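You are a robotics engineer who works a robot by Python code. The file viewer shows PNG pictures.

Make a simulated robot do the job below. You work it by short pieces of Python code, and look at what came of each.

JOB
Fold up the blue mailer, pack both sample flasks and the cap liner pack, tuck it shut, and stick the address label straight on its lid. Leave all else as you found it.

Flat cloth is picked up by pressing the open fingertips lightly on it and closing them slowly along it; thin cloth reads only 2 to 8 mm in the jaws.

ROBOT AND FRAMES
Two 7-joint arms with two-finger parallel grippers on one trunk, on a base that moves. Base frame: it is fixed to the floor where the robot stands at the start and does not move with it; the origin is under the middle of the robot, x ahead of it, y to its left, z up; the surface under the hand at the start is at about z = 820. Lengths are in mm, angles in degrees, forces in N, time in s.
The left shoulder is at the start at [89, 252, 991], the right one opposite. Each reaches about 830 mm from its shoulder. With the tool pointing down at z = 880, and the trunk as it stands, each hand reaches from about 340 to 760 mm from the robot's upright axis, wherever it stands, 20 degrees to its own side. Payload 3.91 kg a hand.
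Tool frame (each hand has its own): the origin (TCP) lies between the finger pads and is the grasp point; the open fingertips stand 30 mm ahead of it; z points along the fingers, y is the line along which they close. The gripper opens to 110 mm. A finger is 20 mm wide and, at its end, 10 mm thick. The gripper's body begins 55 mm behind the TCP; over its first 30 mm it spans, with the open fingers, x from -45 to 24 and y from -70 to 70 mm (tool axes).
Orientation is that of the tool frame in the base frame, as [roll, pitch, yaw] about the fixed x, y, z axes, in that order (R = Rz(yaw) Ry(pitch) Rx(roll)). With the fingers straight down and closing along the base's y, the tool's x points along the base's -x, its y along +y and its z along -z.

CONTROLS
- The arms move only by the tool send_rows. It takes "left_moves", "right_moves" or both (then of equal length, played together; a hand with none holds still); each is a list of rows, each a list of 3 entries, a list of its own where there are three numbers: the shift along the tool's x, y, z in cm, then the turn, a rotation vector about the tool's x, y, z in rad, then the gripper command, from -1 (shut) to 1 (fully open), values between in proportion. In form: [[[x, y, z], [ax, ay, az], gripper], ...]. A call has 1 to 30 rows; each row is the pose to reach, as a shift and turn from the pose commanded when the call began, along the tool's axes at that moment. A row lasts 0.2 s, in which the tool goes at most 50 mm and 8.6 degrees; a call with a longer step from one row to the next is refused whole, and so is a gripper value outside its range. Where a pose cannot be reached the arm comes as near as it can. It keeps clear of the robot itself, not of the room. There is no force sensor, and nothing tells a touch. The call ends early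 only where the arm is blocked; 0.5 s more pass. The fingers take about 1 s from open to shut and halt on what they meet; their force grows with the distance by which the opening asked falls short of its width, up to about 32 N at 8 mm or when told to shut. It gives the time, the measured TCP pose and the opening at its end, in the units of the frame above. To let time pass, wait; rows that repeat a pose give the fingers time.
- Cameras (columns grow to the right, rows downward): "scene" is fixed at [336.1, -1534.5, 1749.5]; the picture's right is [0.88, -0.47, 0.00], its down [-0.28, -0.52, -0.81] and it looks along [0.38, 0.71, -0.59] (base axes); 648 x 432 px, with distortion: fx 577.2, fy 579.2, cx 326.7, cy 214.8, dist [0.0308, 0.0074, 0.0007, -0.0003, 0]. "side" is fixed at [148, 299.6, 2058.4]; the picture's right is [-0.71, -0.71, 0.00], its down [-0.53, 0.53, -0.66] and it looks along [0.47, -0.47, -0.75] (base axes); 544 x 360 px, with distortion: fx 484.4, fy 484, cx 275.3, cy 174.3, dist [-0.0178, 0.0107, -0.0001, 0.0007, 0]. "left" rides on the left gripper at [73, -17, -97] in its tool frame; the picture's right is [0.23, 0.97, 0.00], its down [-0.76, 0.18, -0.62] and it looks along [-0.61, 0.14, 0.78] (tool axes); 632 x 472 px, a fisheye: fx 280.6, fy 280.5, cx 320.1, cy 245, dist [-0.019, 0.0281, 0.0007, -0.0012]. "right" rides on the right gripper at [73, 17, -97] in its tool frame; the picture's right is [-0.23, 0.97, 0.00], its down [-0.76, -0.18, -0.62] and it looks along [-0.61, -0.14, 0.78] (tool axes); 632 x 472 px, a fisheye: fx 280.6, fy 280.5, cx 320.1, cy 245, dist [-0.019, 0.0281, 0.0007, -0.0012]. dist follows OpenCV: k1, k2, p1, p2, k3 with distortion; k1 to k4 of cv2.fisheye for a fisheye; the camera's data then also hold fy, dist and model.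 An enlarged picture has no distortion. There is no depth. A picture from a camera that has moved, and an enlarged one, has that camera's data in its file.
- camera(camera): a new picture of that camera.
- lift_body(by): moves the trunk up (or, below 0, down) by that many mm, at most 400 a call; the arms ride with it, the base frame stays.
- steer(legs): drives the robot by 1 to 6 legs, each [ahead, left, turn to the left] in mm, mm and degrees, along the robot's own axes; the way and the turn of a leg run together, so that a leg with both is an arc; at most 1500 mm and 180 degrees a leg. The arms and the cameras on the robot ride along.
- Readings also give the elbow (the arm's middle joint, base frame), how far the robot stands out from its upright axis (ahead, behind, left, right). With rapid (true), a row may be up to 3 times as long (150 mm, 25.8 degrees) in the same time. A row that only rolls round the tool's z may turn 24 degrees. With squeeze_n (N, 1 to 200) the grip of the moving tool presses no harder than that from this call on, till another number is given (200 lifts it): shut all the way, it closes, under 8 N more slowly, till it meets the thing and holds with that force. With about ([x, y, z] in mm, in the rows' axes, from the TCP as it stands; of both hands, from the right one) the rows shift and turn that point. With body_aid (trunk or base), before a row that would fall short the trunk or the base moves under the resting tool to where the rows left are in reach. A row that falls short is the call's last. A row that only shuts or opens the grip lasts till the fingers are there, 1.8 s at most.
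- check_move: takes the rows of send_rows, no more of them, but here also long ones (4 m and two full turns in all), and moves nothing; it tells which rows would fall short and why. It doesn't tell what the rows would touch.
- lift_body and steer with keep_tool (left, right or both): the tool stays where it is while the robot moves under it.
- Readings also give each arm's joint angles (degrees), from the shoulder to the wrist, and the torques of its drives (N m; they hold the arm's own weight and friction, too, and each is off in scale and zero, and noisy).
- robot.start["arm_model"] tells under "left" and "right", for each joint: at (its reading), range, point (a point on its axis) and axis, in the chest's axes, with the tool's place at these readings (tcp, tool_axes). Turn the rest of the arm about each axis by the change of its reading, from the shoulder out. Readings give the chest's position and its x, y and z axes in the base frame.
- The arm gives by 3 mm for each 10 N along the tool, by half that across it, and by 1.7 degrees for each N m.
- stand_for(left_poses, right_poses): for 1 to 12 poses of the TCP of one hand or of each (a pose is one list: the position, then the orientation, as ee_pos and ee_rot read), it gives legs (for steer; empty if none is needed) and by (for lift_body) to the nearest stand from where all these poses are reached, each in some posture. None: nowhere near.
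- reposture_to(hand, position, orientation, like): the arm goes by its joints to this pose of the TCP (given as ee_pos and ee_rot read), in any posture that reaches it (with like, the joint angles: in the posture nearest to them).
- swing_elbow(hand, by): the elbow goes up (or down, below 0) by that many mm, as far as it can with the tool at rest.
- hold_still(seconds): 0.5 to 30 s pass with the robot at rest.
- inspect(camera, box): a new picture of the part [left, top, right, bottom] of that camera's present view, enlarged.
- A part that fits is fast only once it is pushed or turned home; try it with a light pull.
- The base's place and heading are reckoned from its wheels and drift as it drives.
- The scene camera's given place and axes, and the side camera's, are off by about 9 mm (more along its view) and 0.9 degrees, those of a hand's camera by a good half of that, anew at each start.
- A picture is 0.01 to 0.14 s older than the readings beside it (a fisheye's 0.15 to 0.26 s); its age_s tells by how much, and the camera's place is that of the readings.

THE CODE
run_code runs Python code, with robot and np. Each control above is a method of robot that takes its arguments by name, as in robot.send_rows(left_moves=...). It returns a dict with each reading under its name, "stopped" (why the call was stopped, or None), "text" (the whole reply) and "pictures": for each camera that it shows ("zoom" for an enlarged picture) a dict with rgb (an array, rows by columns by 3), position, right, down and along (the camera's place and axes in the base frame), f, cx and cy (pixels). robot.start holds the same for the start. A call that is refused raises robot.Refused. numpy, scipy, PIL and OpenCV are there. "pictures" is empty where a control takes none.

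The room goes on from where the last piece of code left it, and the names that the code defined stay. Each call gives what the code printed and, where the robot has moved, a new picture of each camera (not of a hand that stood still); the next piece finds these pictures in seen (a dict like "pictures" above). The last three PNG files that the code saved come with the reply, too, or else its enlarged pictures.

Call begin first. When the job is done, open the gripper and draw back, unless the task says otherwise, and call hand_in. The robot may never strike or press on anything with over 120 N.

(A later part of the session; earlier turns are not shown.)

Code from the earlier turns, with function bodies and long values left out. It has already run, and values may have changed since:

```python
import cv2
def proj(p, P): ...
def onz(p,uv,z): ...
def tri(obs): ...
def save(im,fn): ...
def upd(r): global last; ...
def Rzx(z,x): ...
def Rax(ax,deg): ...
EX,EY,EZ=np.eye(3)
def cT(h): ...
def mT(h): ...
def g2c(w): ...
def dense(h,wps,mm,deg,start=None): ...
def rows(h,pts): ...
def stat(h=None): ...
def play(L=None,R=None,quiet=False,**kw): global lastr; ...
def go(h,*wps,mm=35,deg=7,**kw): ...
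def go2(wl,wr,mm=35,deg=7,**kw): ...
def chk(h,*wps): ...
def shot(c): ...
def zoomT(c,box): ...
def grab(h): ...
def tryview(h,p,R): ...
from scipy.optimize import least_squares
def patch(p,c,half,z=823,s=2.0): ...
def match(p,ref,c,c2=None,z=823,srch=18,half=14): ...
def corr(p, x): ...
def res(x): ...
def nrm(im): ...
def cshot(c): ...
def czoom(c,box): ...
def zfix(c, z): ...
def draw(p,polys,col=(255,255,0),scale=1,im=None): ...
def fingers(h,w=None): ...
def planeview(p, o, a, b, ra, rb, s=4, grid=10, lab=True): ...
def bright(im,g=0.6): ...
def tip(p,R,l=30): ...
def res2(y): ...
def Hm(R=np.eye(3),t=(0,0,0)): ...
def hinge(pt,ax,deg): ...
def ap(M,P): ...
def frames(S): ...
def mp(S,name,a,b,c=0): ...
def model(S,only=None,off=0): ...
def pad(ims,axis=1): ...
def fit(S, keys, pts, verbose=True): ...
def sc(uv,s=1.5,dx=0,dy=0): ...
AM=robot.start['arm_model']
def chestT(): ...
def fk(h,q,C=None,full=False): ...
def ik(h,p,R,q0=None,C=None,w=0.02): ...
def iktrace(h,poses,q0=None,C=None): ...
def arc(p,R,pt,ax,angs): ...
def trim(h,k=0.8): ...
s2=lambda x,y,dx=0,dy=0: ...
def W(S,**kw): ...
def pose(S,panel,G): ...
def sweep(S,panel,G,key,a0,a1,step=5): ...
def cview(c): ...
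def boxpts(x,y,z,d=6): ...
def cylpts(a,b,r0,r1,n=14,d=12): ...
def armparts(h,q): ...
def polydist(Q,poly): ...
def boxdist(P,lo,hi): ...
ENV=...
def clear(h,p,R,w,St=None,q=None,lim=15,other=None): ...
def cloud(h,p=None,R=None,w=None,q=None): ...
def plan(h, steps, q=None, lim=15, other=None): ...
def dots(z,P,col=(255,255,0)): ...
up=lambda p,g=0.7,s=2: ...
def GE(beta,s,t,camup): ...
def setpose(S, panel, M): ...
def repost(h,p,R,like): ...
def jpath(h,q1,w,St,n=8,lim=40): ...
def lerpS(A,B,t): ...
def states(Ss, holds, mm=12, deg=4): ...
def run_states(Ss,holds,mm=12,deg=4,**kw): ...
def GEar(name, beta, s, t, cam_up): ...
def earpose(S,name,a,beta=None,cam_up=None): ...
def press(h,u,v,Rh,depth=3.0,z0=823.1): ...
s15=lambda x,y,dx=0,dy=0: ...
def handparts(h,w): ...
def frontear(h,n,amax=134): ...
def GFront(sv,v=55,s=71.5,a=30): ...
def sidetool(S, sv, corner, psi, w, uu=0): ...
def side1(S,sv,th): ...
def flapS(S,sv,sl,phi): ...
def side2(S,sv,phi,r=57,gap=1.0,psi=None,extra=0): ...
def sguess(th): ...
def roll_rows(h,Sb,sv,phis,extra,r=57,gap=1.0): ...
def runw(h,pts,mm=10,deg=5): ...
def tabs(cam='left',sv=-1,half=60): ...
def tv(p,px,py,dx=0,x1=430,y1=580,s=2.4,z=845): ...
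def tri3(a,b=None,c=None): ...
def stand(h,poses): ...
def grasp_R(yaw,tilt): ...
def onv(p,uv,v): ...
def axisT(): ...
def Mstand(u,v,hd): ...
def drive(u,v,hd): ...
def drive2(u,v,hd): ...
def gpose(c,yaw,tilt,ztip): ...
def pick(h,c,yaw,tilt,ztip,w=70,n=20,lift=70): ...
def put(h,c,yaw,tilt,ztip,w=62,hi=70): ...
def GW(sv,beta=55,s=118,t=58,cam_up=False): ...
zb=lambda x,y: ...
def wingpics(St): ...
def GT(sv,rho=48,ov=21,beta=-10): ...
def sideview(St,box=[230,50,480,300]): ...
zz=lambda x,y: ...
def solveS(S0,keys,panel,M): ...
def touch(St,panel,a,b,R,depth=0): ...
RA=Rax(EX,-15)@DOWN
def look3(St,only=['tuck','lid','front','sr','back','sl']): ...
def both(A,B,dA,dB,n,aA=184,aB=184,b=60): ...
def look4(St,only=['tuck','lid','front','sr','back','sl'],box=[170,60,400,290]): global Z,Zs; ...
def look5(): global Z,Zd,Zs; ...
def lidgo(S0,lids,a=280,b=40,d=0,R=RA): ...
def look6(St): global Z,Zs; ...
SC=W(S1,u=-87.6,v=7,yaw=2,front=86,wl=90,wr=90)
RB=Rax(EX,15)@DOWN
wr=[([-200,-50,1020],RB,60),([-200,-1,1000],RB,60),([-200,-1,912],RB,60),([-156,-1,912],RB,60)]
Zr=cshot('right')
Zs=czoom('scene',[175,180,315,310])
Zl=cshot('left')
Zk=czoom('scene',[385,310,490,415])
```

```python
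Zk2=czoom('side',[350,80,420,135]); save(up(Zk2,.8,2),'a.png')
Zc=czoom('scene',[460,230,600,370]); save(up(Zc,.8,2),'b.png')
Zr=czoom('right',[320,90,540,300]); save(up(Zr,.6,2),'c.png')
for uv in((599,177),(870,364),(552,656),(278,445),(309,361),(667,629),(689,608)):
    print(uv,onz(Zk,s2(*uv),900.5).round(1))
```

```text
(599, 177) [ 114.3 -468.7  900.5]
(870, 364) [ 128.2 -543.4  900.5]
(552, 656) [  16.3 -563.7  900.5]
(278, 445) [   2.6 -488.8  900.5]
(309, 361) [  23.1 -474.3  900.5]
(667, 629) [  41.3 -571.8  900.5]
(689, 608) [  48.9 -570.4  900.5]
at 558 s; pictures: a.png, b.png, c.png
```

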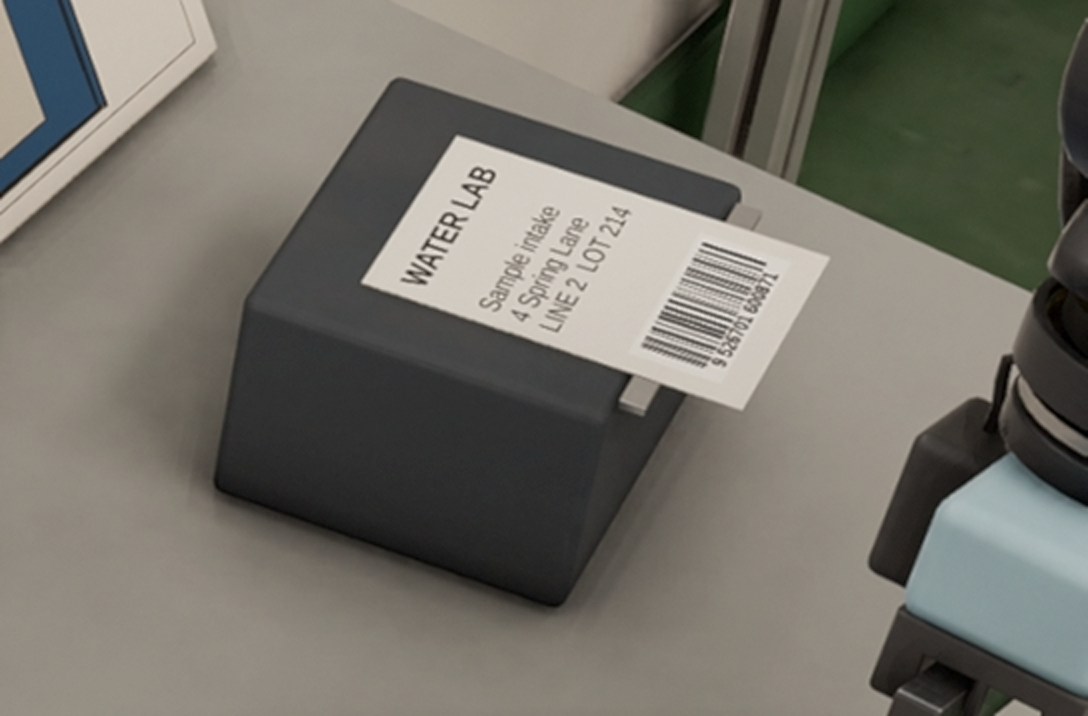

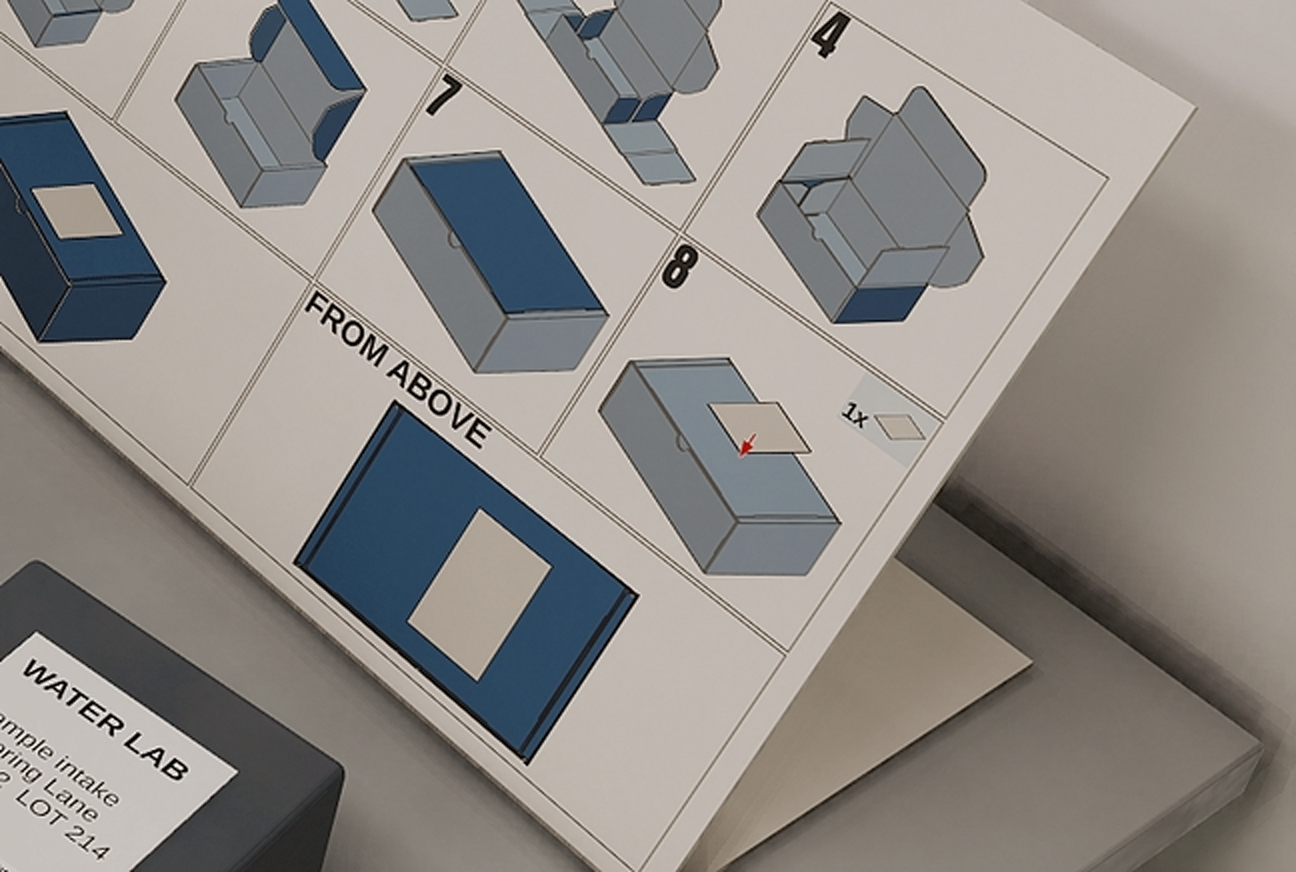

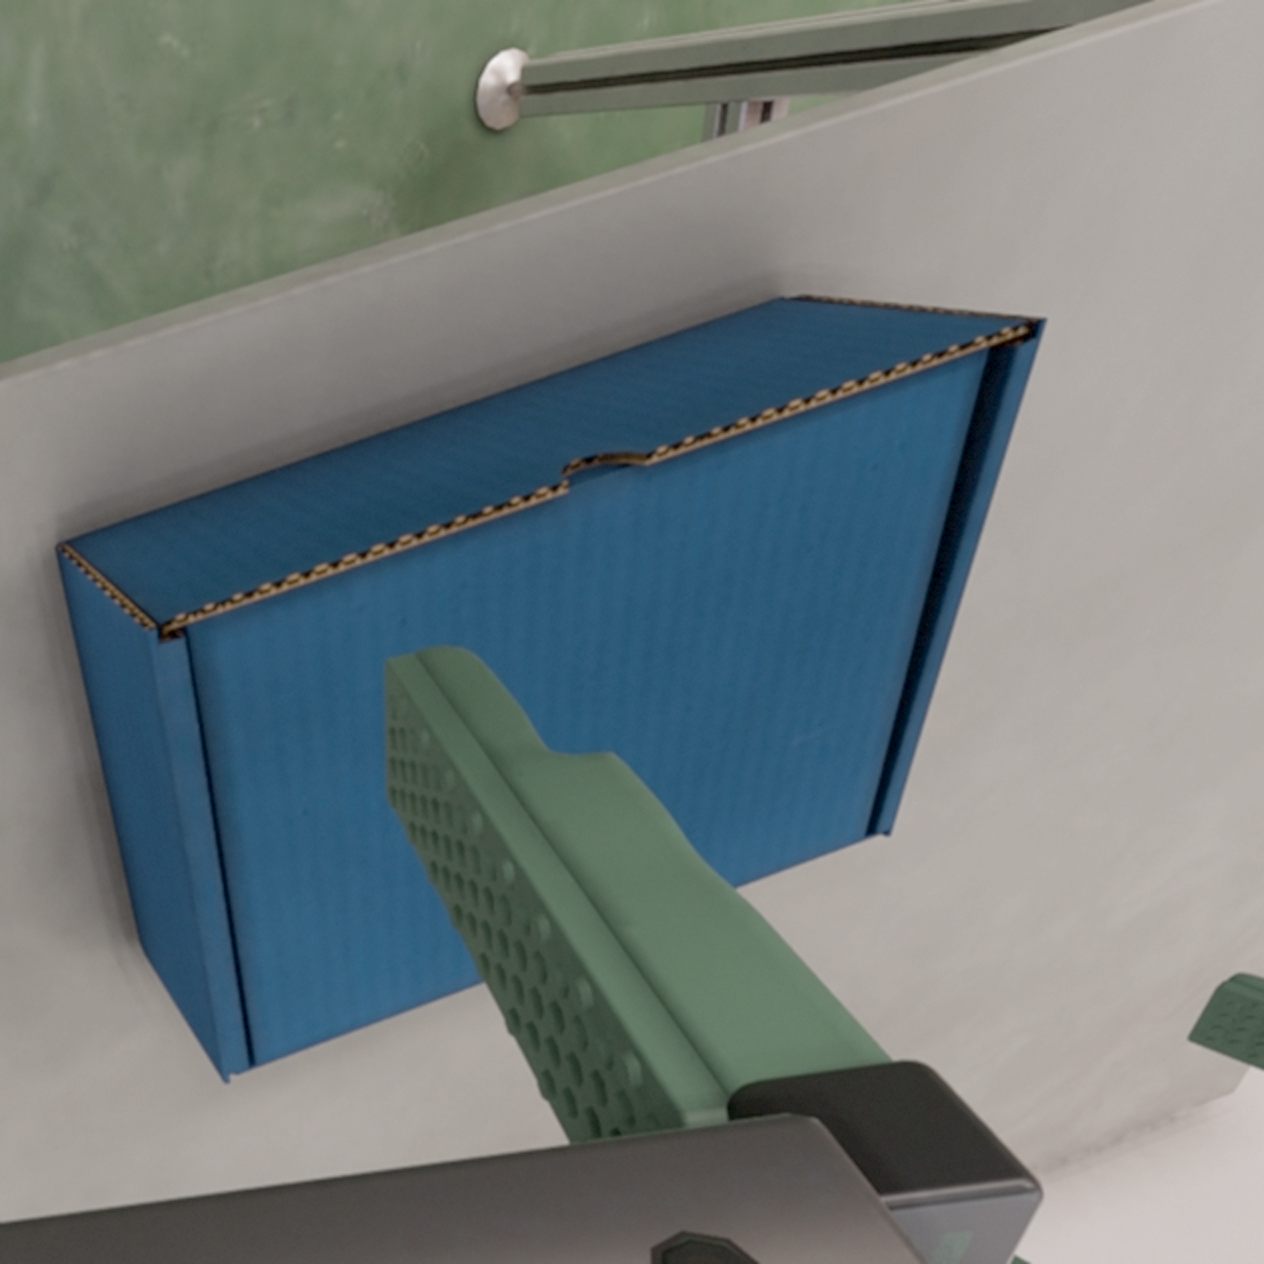

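```python
LAB=[]
for a,b in(((599,177),(361,284)),((870,364),(456,135)),((552,656),(830,258)),((278,445),(742,410)),((309,361),(643,412)),((667,629),(762,213))):
    X,r=tri([(Zk,s2(*a)),(Zk2,s2(*b))]); LAB.append(X); print(X.round(1),r)
LAB=np.array(LAB); ax=(LAB[0]+LAB[1]-LAB[2]-LAB[3])/2; print('len',np.linalg.norm(ax),'yaw',np.degrees(np.arctan2(ax[1],ax[0])),'w',np.linalg.norm(LAB[0]-LAB[1]),np.linalg.norm(LAB[2]-LAB[3]))
nm=(LAB[2]+LAB[3])/2; e=ax/np.linalg.norm(ax); print('near mid',nm,'bar',(LAB[4]-nm)@e,(LAB[5]-nm)@e)
Hc=cv2.getPerspectiveTransform(np.float32([(395,400),(638,595),(527,765),(293,563)]),np.float32([(83,127),(83,-127),(-83,-127),(-83,127)]))
q=cv2.perspectiveTransform(np.float32([[(483,508),(551,566),(478,681),(408,621)]]),Hc)[0]; print(q,q.mean(0))
def RL(yaw,pitch=0,cam=1):
    z=Rax(EZ,yaw)@Rax(EY,pitch)@EX; x=Rax(EZ,yaw)@EY*cam; return Rzx(z,x)
yl=np.degrees(np.arctan2(ax[1],ax[0]))
for cam in(1,-1):
    print('cam',cam)
    for q0 in([98,52,-51,125,101,-102,72],[30,30,-20,90,0,0,0],[30,30,-20,90,90,-30,0],[30,30,-20,90,-90,30,0]):
        iktrace('right',[(nm-100*e,RL(yl,0,cam)),(nm-15*e,RL(yl,0,cam)),([-100,-250,1000],RL(10,10,cam)),([-135,-12,925],RL(0,15,cam))],q0); print()
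print(AM['right']['range'])
```

```text
[ 113.5 -468.4  899.6] [1.2, 1.2]
[ 127.2 -543.4  900.1] [1.0, 1.0]
[  15.1 -563.6  899.8] [1.4, 1.4]
[   1.5 -488.7  900. ] [1.2, 1.2]
[  23.5 -472.8  897.7] [1.1, 1.1]
[  41.  -571.   898.3] [1.4, 1.4]
len 113.83424411844368 yaw 10.25767990125963 w 76.22861225430788 76.06407453280558
near mid [   8.3 -526.1  899.9] bar 24.430851408561292 24.229258024921407
[[ 58.5  15. ]
 [ 56.7 -57.1]
 [-56.3 -57.9]
 [-56.1  17.1]] [  0.7 -20.8]
cam 1
[ -90. -544.  900.] q [ 25  18  44  94  91 -53  20] e 0.0 elb [-501. -374.  842.] wr [-277. -578.  900.]
[  -6. -529.  900.] q [ 37  19  36  83  86 -49  19] e 0.0 elb [-435. -376.  855.] wr [-193. -563.  900.]
[-100 -250 1000] q [ 29 -22  19 142  24 -71  53] e 0.0 elb [-475. -134.  841.] wr [-284. -283. 1033.]
[-135  -12  925] q [  8 -22 -36 123 -54 -45 111] e 0.0 elb [-587. -108.  856.] wr [-318.  -12.  974.]

[ -90. -544.  900.] q [ -5  70   4  94  51  26 106] e 0.0 elb [-553. -562. 1038.] wr [-277. -578.  900.]
[  -6. -529.  900.] q [ 29  65 -19  83  39  19 115] e 0.0 elb [-484. -546. 1002.] wr [-193. -563.  900.]
[-100 -250 1000] q [ 24  39 -11 142   3 -53 126] e 0.0 elb [-496. -455.  889.] wr [-284. -283. 1033.]
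[-135  -12  925] q [ 26  -2 -49 123 -52 -68 131] e 0.0 elb [-496. -212.  820.] wr [-318.  -12.  974.]

[ -90. -544.  900.] q [ 13  33  30  94 113 -34  14] e 0.0 elb [-554. -444.  882.] wr [-277. -578.  900.]
[  -6. -529.  900.] q [ 29  34  19  83 108 -31  15] e 0.0 elb [-478. -445.  884.] wr [-193. -563.  900.]
[-100 -250 1000] q [ 26 -15  15 142  23 -68  61] e 0.0 elb [-487. -173.  828.] wr [-284. -283. 1033.]
[-135  -12  925] q [  8 -22 -36 123 -54 -45 111] e 0.0 elb [-587. -108.  856.] wr [-318.  -12.  974.]

[ -90. -544.  900.] q [  -3   62   10   94 -150  -21  -58] e 0.0 elb [-565. -546. 1005.] wr [-277. -578.  900.]
[  -6. -529.  900.] q [  26   61  -12   83 -156  -17  -53] e 0.0 elb [-489. -537.  984.] wr [-193. -563.  900.]
[-100 -250 1000] q [  22   10    4  142 -163   58  -91] e 0.1 elb [-509. -308.  823.] wr [-284. -283. 1033.]
[-135  -12  925] q [   0  -22  -20  123 -163   17 -132] e 70.7 elb [-627. -115.  864.] wr [-324.  -80.  906.]

cam -1
[ -90. -544.  900.] q [ 69  88 -89  94 -98 -46  91] e 0.1 elb [-492. -581. 1121.] wr [-277. -578.  900.]
[  -6. -529.  900.] q [  75   77  -86   83 -100  -37   93] e 0.0 elb [-440. -566. 1085.] wr [-193. -563.  900.]
[-100 -250 1000] q [ 96  73 -98 142 -19 -61   8] e 0.0 elb [-403. -558. 1106.] wr [-284. -282. 1033.]
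[-135  -12  925] q [  82   16  -97  123  -21 -108    0] e 0.0 elb [-250. -313.  968.] wr [-318.  -12.  974.]

[ -90. -544.  900.] q [  2  51  18  94 -17  19 -20] e 0.0 elb [-574. -513.  953.] wr [-277. -578.  900.]
[  -6. -529.  900.] q [ 25  52   0  83 -20  16 -18] e 0.0 elb [-494. -511.  945.] wr [-193. -563.  900.]
[-100 -250 1000] q [ 30  53 -21 142  -5 -53 -35] e 0.0 elb [-476. -507.  944.] wr [-284. -282. 1033.]
[-135  -12  925] q [ 35   4 -56 123 -49 -77 -41] e 0.0 elb [-450. -248.  825.] wr [-318.  -12.  974.]

[ -90. -544.  900.] q [ -3  62  10  94  30  21 -58] e 0.0 elb [-565. -546. 1005.] wr [-277. -578.  900.]
[  -6. -529.  900.] q [ 26  61 -12  83  24  17 -53] e 0.0 elb [-489. -537.  984.] wr [-193. -563.  900.]
[-100 -250 1000] q [ 25  43 -13 142   1 -53 -49] e 0.0 elb [-492. -470.  902.] wr [-284. -283. 1033.]
[-135  -12  925] q [ 28  -1 -50 123 -51 -70 -47] e 0.0 elb [-485. -222.  821.] wr [-318.  -12.  974.]

[ -90. -544.  900.] q [ 13  33  30  94 -67  34  14] e 0.0 elb [-554. -444.  882.] wr [-277. -578.  900.]
[  -6. -529.  900.] q [ 29  34  19  83 -72  31  15] e 0.0 elb [-478. -445.  884.] wr [-193. -563.  900.]
[-100 -250 1000] q [  26  -15   15  142 -157   68   61] e 0.0 elb [-487. -173.  828.] wr [-284. -283. 1033.]
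[-135  -12  925] q [   0  -22  -20  123 -163   17   48] e 70.7 elb [-627. -115.  864.] wr [-324.  -80.  906.]

[[-66.0, 170.0], [-23.0, 147.0], [-147.0, 147.0], [2.0, 144.0], [-164.0, 164.0], [-115.0, 115.0], [-172.0, 172.0]]
at 558 s; pictures: none, as the robot has not moved
```

```python
RP=RL(yl,0,1); eL=RP[:,2]
wr=[([-130,-400,1050],RL(yl,60,1),40),(nm-110*eL+[0,0,80],RL(yl,20,1),30),(nm-90*eL+[0,0,20],RP,24),(nm-60*eL,RP,24)]
chk('right',*wr)
pts=dense('right',wr,60,15)
plan('right',[(p,R,40,SC) for p,R,g in pts],lim=40,other=cloud('left')); print(ENV)
```

```text
right every row is in reach
[-172 -233 1058] q [ 96  59 -49 126  98 -98  78]  
[-163 -267 1057] q [ 94  67 -48 127  96 -93  84]  
[-155 -300 1055] q [ 91  73 -47 127  93 -87  92]  
[-147 -333 1053] q [ 89  79 -47 127  90 -82 100]  
[-138 -367 1052] q [ 88  84 -47 127  87 -78 109]  
[-130 -400 1050] q [ 87  87 -48 125  82 -75 119]  
[-120 -449 1027] q [ 83  99 -59 124  78 -46 113]  
[-110 -497 1003] q [ 81 104 -70 119  75 -19 108]  
[-100 -546  980] q [ 74 103 -76 108  67   8 112]  
[ -90 -544  950] q [ 73  97 -83 103  81  25  94]  
[ -80 -542  920] q [ 69  89 -86  96  82  42  92]  body/table:30
[ -51 -537  900] q [ 70  83 -85  89  81  41  92]  fingers/disp:19 body/table:10
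{'table': ([-190, -720, 780], [520, 640, 820]), 'disp': ([0, -580, 820], [168, -440, 902]), 'card': ([250, -630, 820], [400, -190, 1120])}
at 558 s; pictures: scene, side
```

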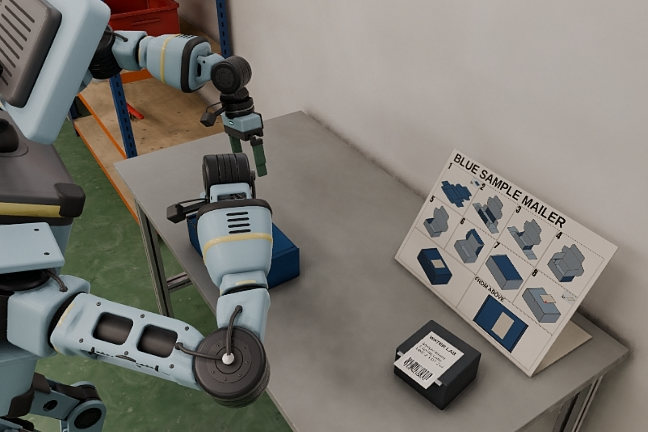

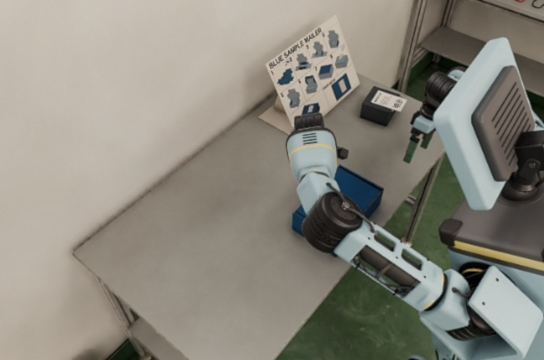

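```python
go('right',*wr[:3]); trim('right')
go('right',wr[3],mm=10)
Zr=czoom('right',[220,60,460,300]); 
LP=[np.vstack([LAB[:4],LAB[:1]])]
save(draw(Zr,LP+fingers('right'),im=up(Zr,.8,2),scale=2),'a.png')
Zk=czoom('scene',[330,310,490,431]); save(draw(Zk,LP+fingers('right'),im=up(Zk,.8,2),scale=2),'b.png')
Zk2=czoom('side',[350,80,450,160]); save(draw(Zk2,LP+fingers('right'),im=up(Zk2,.8,2),scale=2),'c.png')
```

```text
right p [ -81.3 -541.3  918.8] err [-1.1  0.9 -1.1] rerr [ 0.  -0.2  0.2] w 24.1 q [ 68  89 -86  95  81  43  92] elb [-494. -580. 1130.]
right p [ -50.3 -536.9  899.6] err [ 0.4 -0.1 -0.3] rerr [-0.  -0.3 -0.3] w 24.1 q [ 68  83 -84  89  82  41  92] elb [-470. -573. 1103.]
at 564 s; pictures: scene, right, side, a.png, b.png, c.png
```

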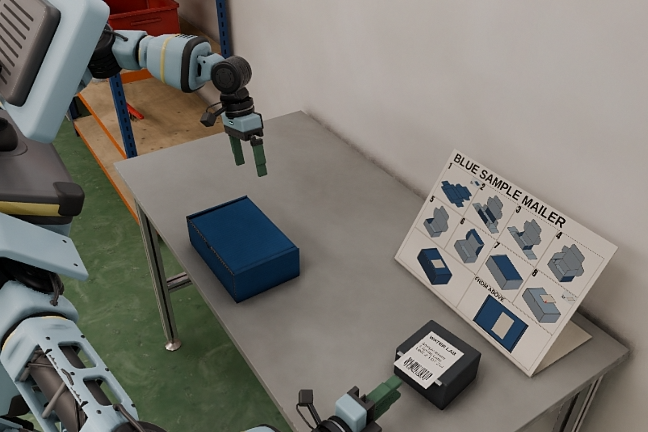

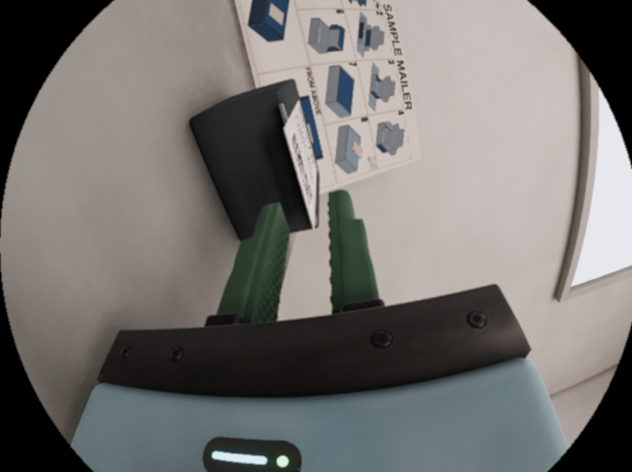

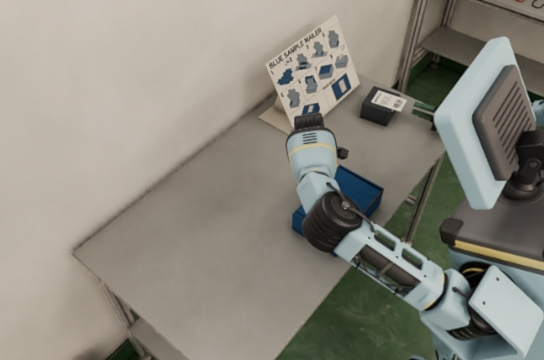

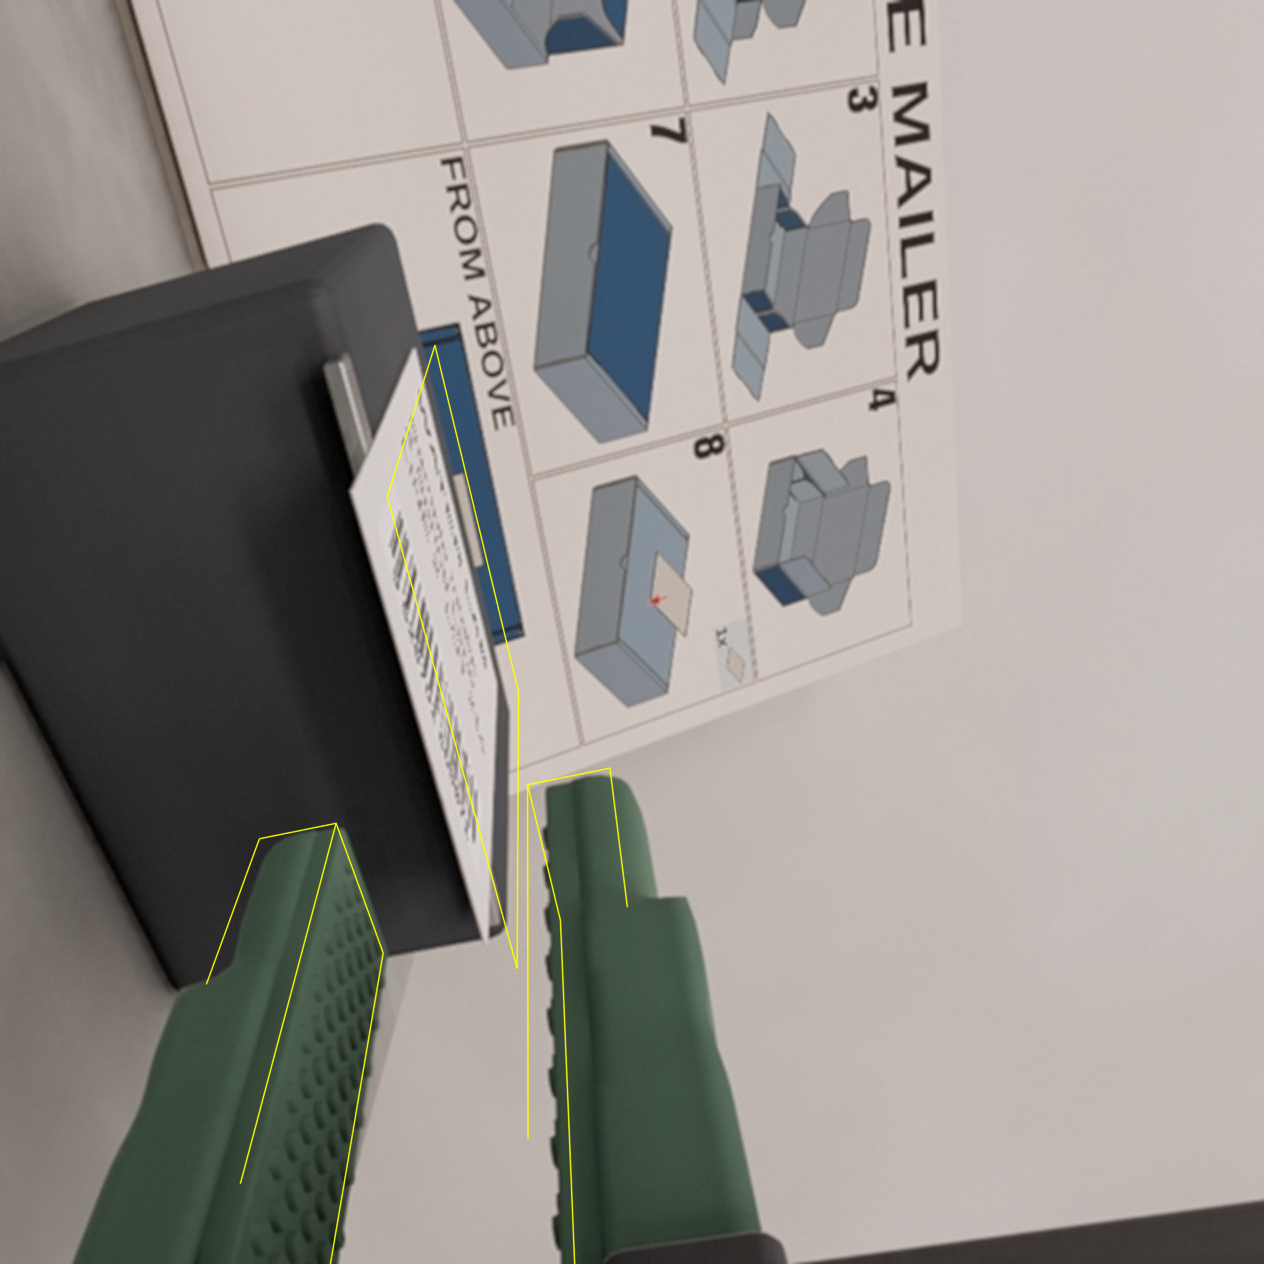

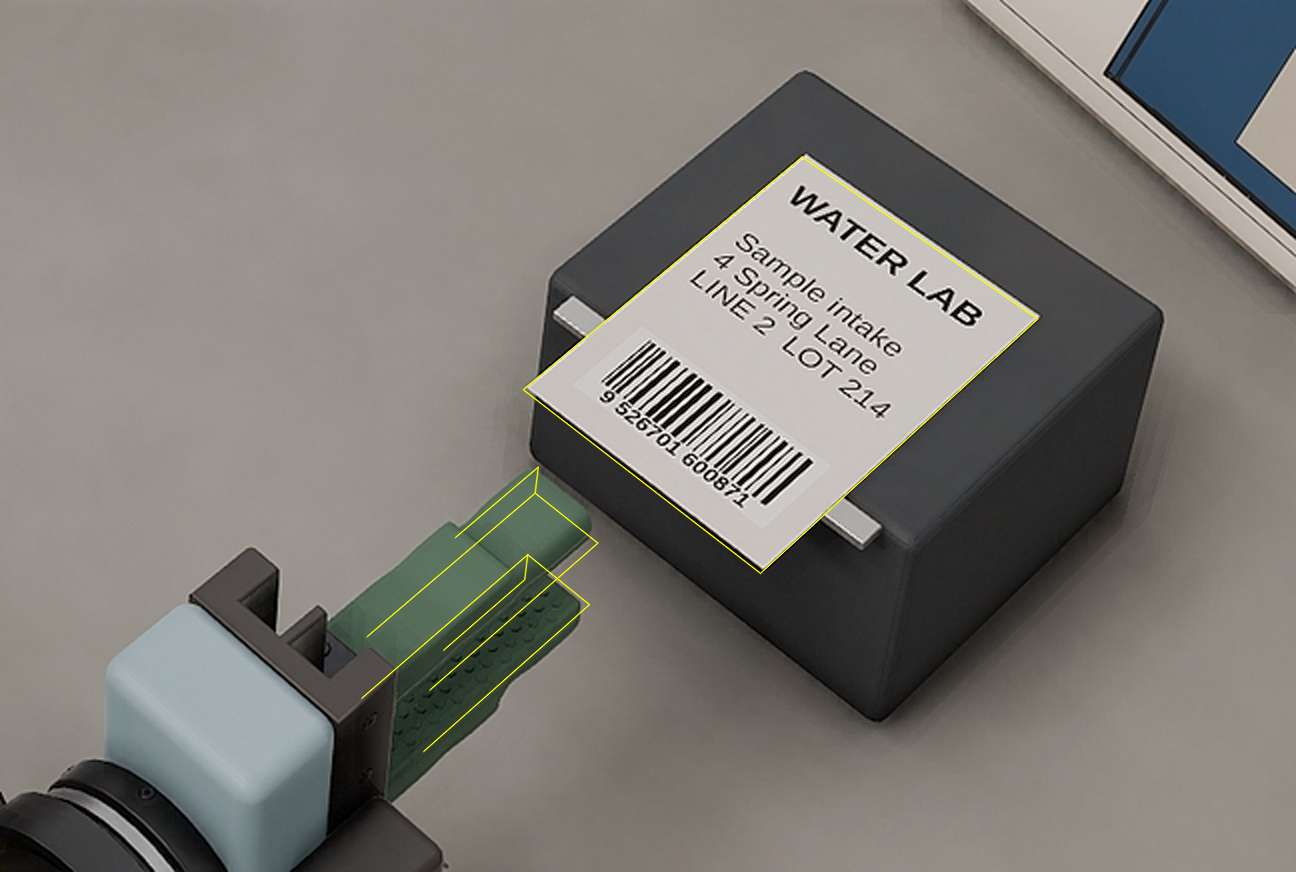

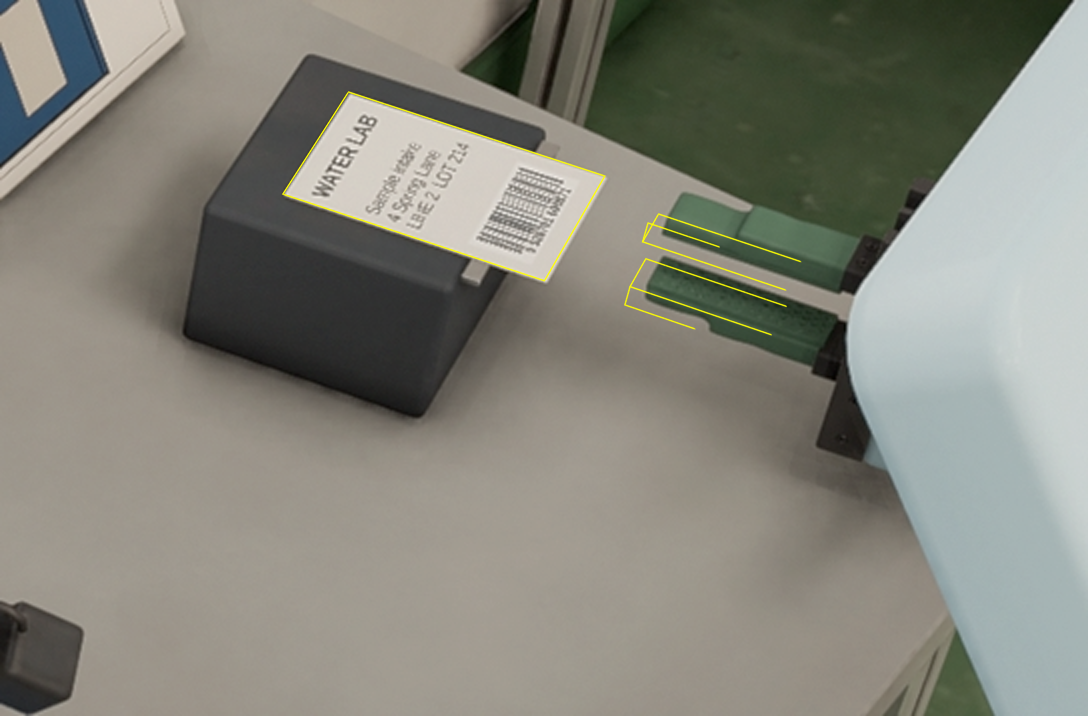

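```python
LC=np.array([[114,38,0],[114,-38,0],[0,-38,0],[0,38,0]],float)
def fitlab(obs,x0,free=6):
    def f(y):
        y=np.concatenate([y,x0[len(y):]])
        P=LC@(Rax(EZ,y[3])@Rax(EY,y[4])@Rax(EX,y[5])).T+y[:3]
        return np.concatenate([proj(p,P[i])-np.array(uv) for p,i,uv in obs])
    s=least_squares(f,x0[:free]); print(s.x.round(1),s.fun.round(1)); return s.x
x0=np.array([*nm,yl,0,0])
y=fitlab([(Zr,0,s2(416,347)),(Zr,1,s2(498,685)),(Zr,2,s2(487,943)),(Zr,3,s2(350,491))],x0,4)
y=fitlab([(Zr,0,s2(416-10,347)),(Zr,1,s2(498-10,685)),(Zr,2,s2(487-10,943)),(Zr,3,s2(350-10,491))],x0,4)
p,R=mT('right')
# lower finger pad tip corners
for q,a,b in(((-10,-12,30),(581,603),(663,257)),):
    print((R@q+p).round(1),tri([(Zk,s2(*a)),(Zk2,s2(*b))]))
print((R@[0,22,4]+p).round(1),tri([(Zk,s2(487,551)),(Zk2,s2(745,222))]))
```

```text
[  17.1 -524.8  894.3   10. ] [-1.   0.5 -1.  -0.5 -0.5  0.8  1.5 -0.6]
[  17.5 -524.6  892.6   10.1] [-0.1  0.5  0.5 -0.8 -0.5  0.4  0.2 -0.2]
[ -19.  -541.6  887.8] (array([ -24.4, -542.7,  892.1]), [1.5, 1.5])
[ -46.5 -536.2  921.6] (array([ -54.2, -538.9,  929.5]), [1.7, 1.7])
at 564 s; pictures: none, as the robot has not moved
```

```python
nm2=np.array([15.5,-525,894.5])
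go('right',(nm2-50*eL,RP,16),(nm2-22*eL,RP,16),mm=6)
def lookL(P=None):
    global Zr,Zk,Zk2
    Zr=czoom('right',[220,60,420,280]); save(draw(Zr,([] if P is None else P),im=up(Zr,.8,2),scale=2),'a.png')
    Zk=czoom('scene',[360,310,490,420]); save(up(Zk,.8,2),'b.png')
    Zk2=czoom('side',[350,80,440,150]); save(up(Zk2,.8,2),'c.png')
lookL()
```

```text
right p [  -6.2 -529.6  895.1] err [-0.1 -0.6  0.6] rerr [-0.  -0.3 -0.3] w 15.7 q [ 71  76 -82  82  79  37  94] elb [-440. -563. 1080.]
at 566 s; pictures: scene, right, side, a.png, b.png, c.png
```

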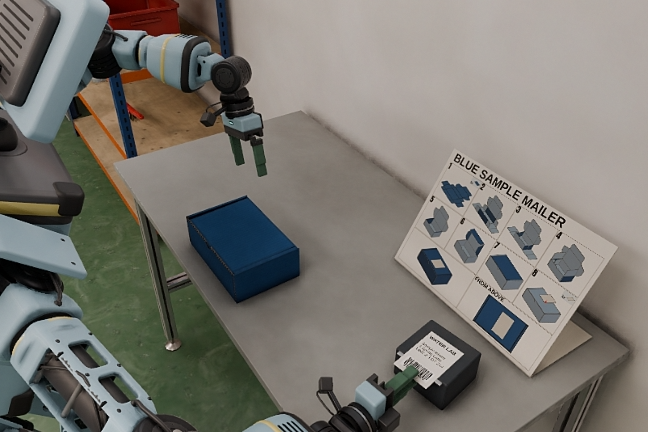

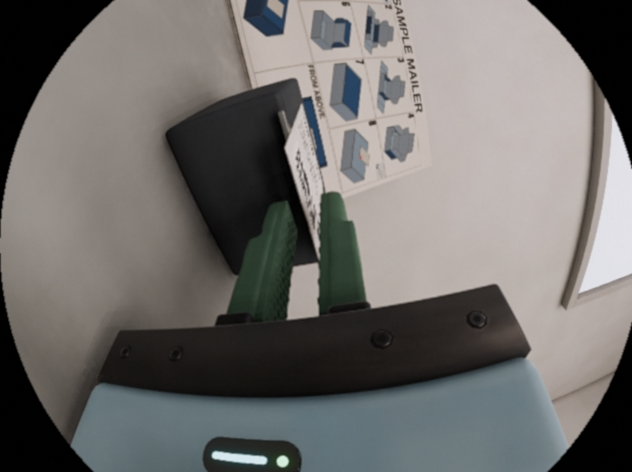

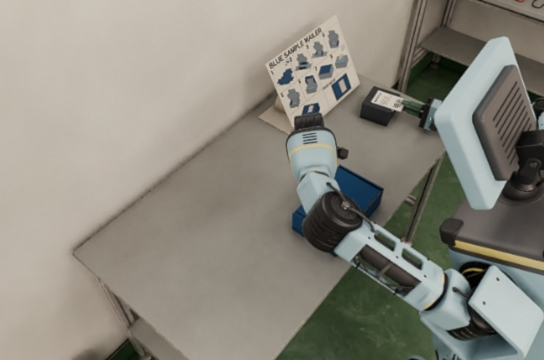

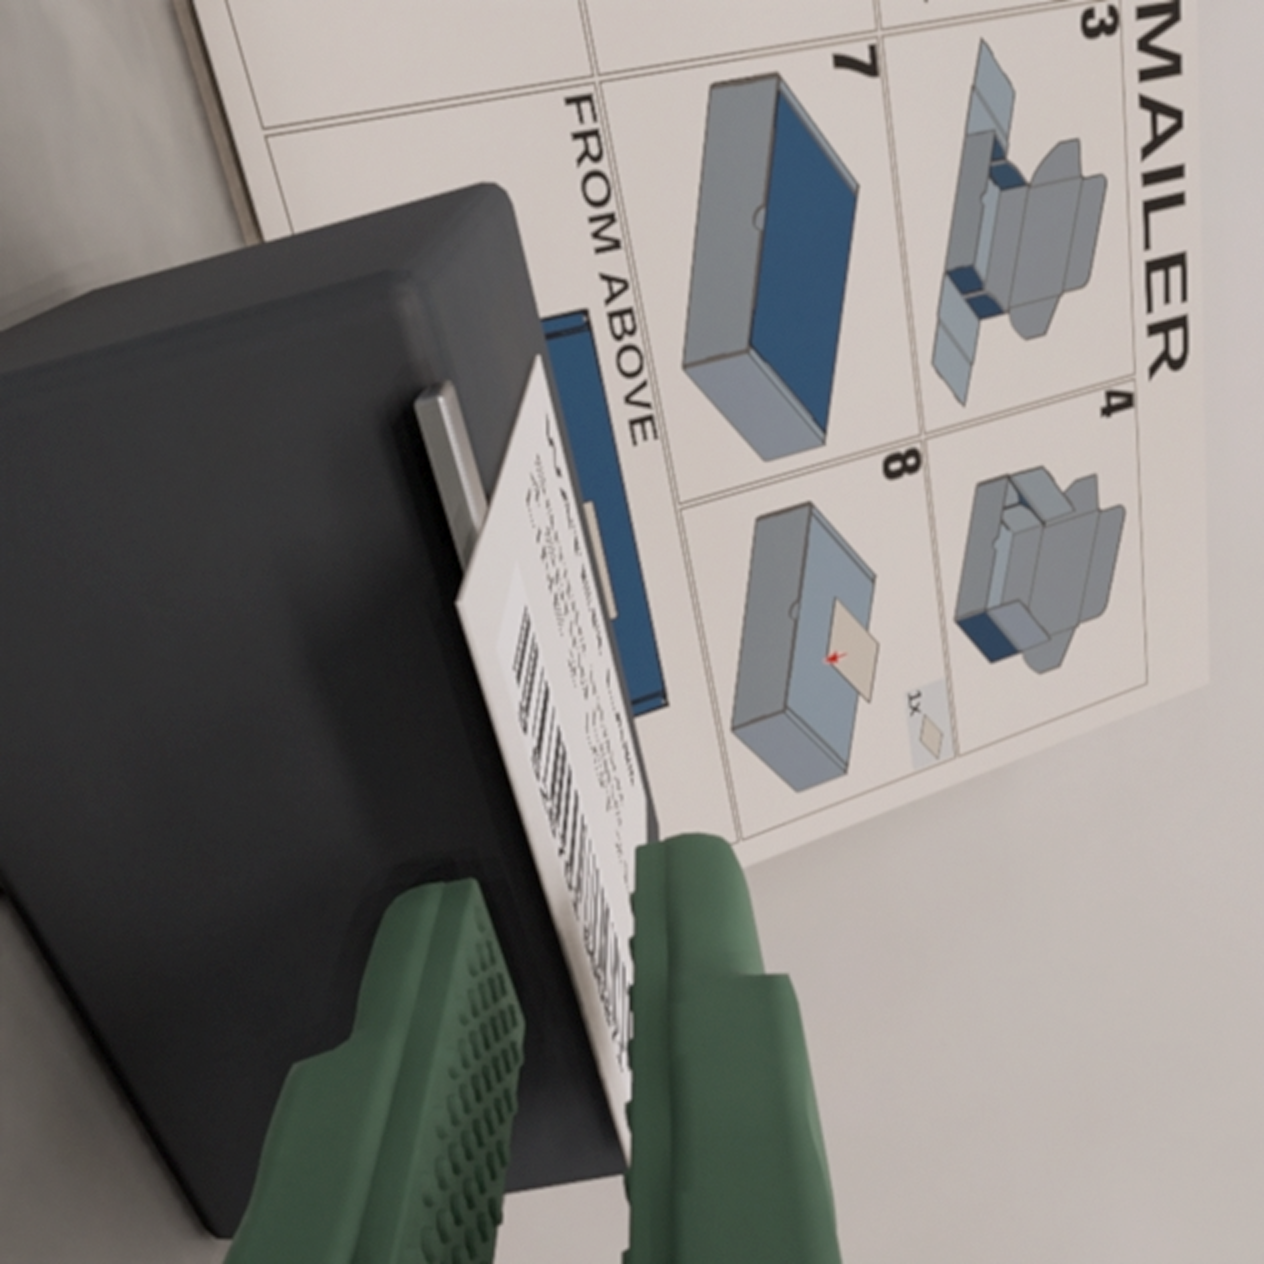

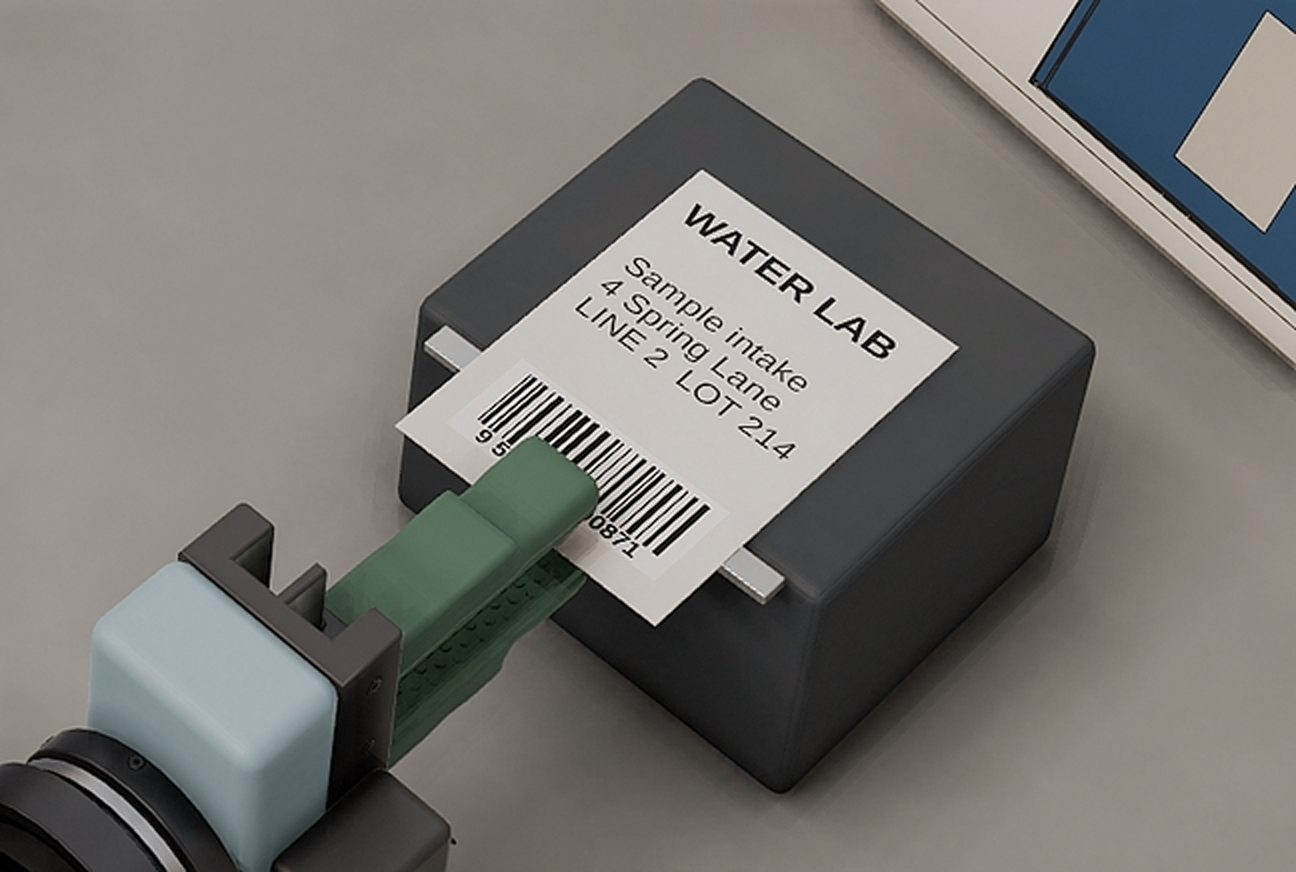

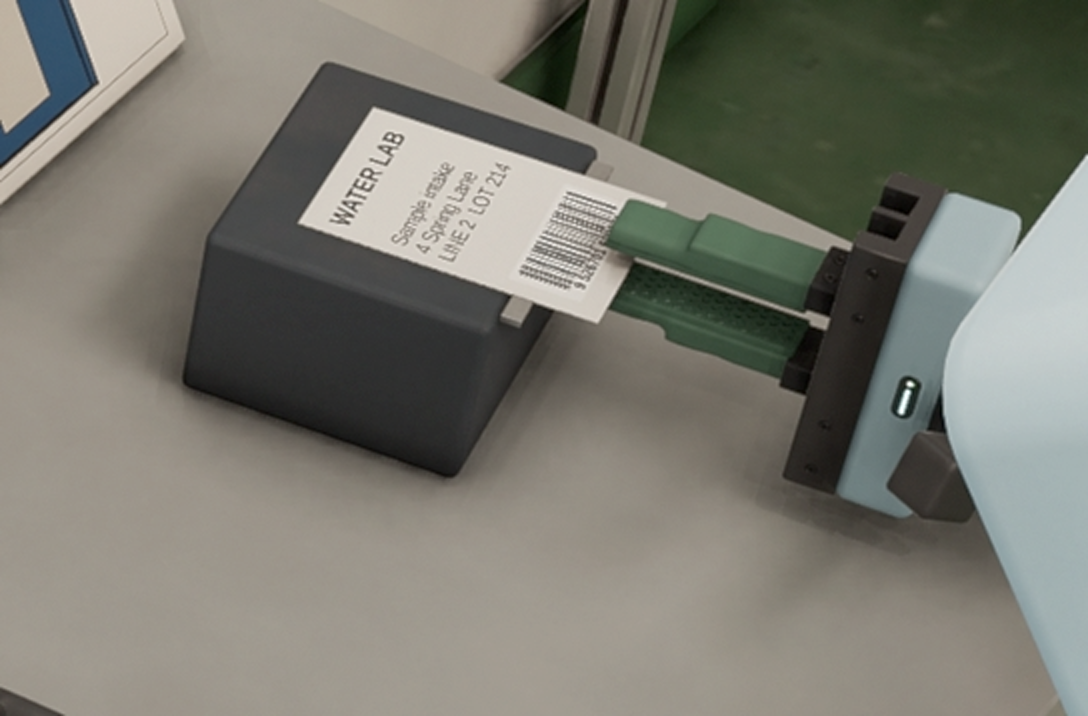

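```python
pg=nm2-12*eL+[0,0,-0.3]
go('right',(pg,RP,16),mm=4)
go('right',(pg,RP,6)); go('right',(pg,RP,0),(pg,RP,0))
piv=nm2+114*eL; sL=RP[:,0]
def peel(a): 
    Q=Rax(sL,a); return piv+Q@(pg-piv),Q@RP
print(peel(4)[0]-pg)
go('right',peel(2),peel(4),mm=2)
lookL()
```

```text
right p [   4.5 -526.3  895.3] err [0.9 0.8 1.1] rerr [-0.1 -0.2 -0.3] w 15.7 q [ 71  74 -82  80  78  36  94] elb [-434. -562. 1075.]
right p [   4.5 -526.4  895.3] err [0.8 0.7 1.1] rerr [-0.  -0.3 -0.2] w 5.8 q [ 71  74 -82  80  79  36  94] elb [-434. -562. 1075.]
right p [   3.8 -528.2  894.9] err [ 0.1 -1.   0.7] rerr [-0.  -0.3 -0.2] w 0.0 q [ 72  74 -82  80  79  36  94] elb [-434. -562. 1075.]
[0.3 0.1 8.8]
right p [   3.6 -527.2  904.1] err [-0.4 -0.2  1.1] rerr [ 0.   0.  -0.4] w 0.0 q [ 73  77 -81  83  79  29  94] elb [-441. -568. 1088.]
at 570 s; pictures: scene, right, side, a.png, b.png, c.png
```

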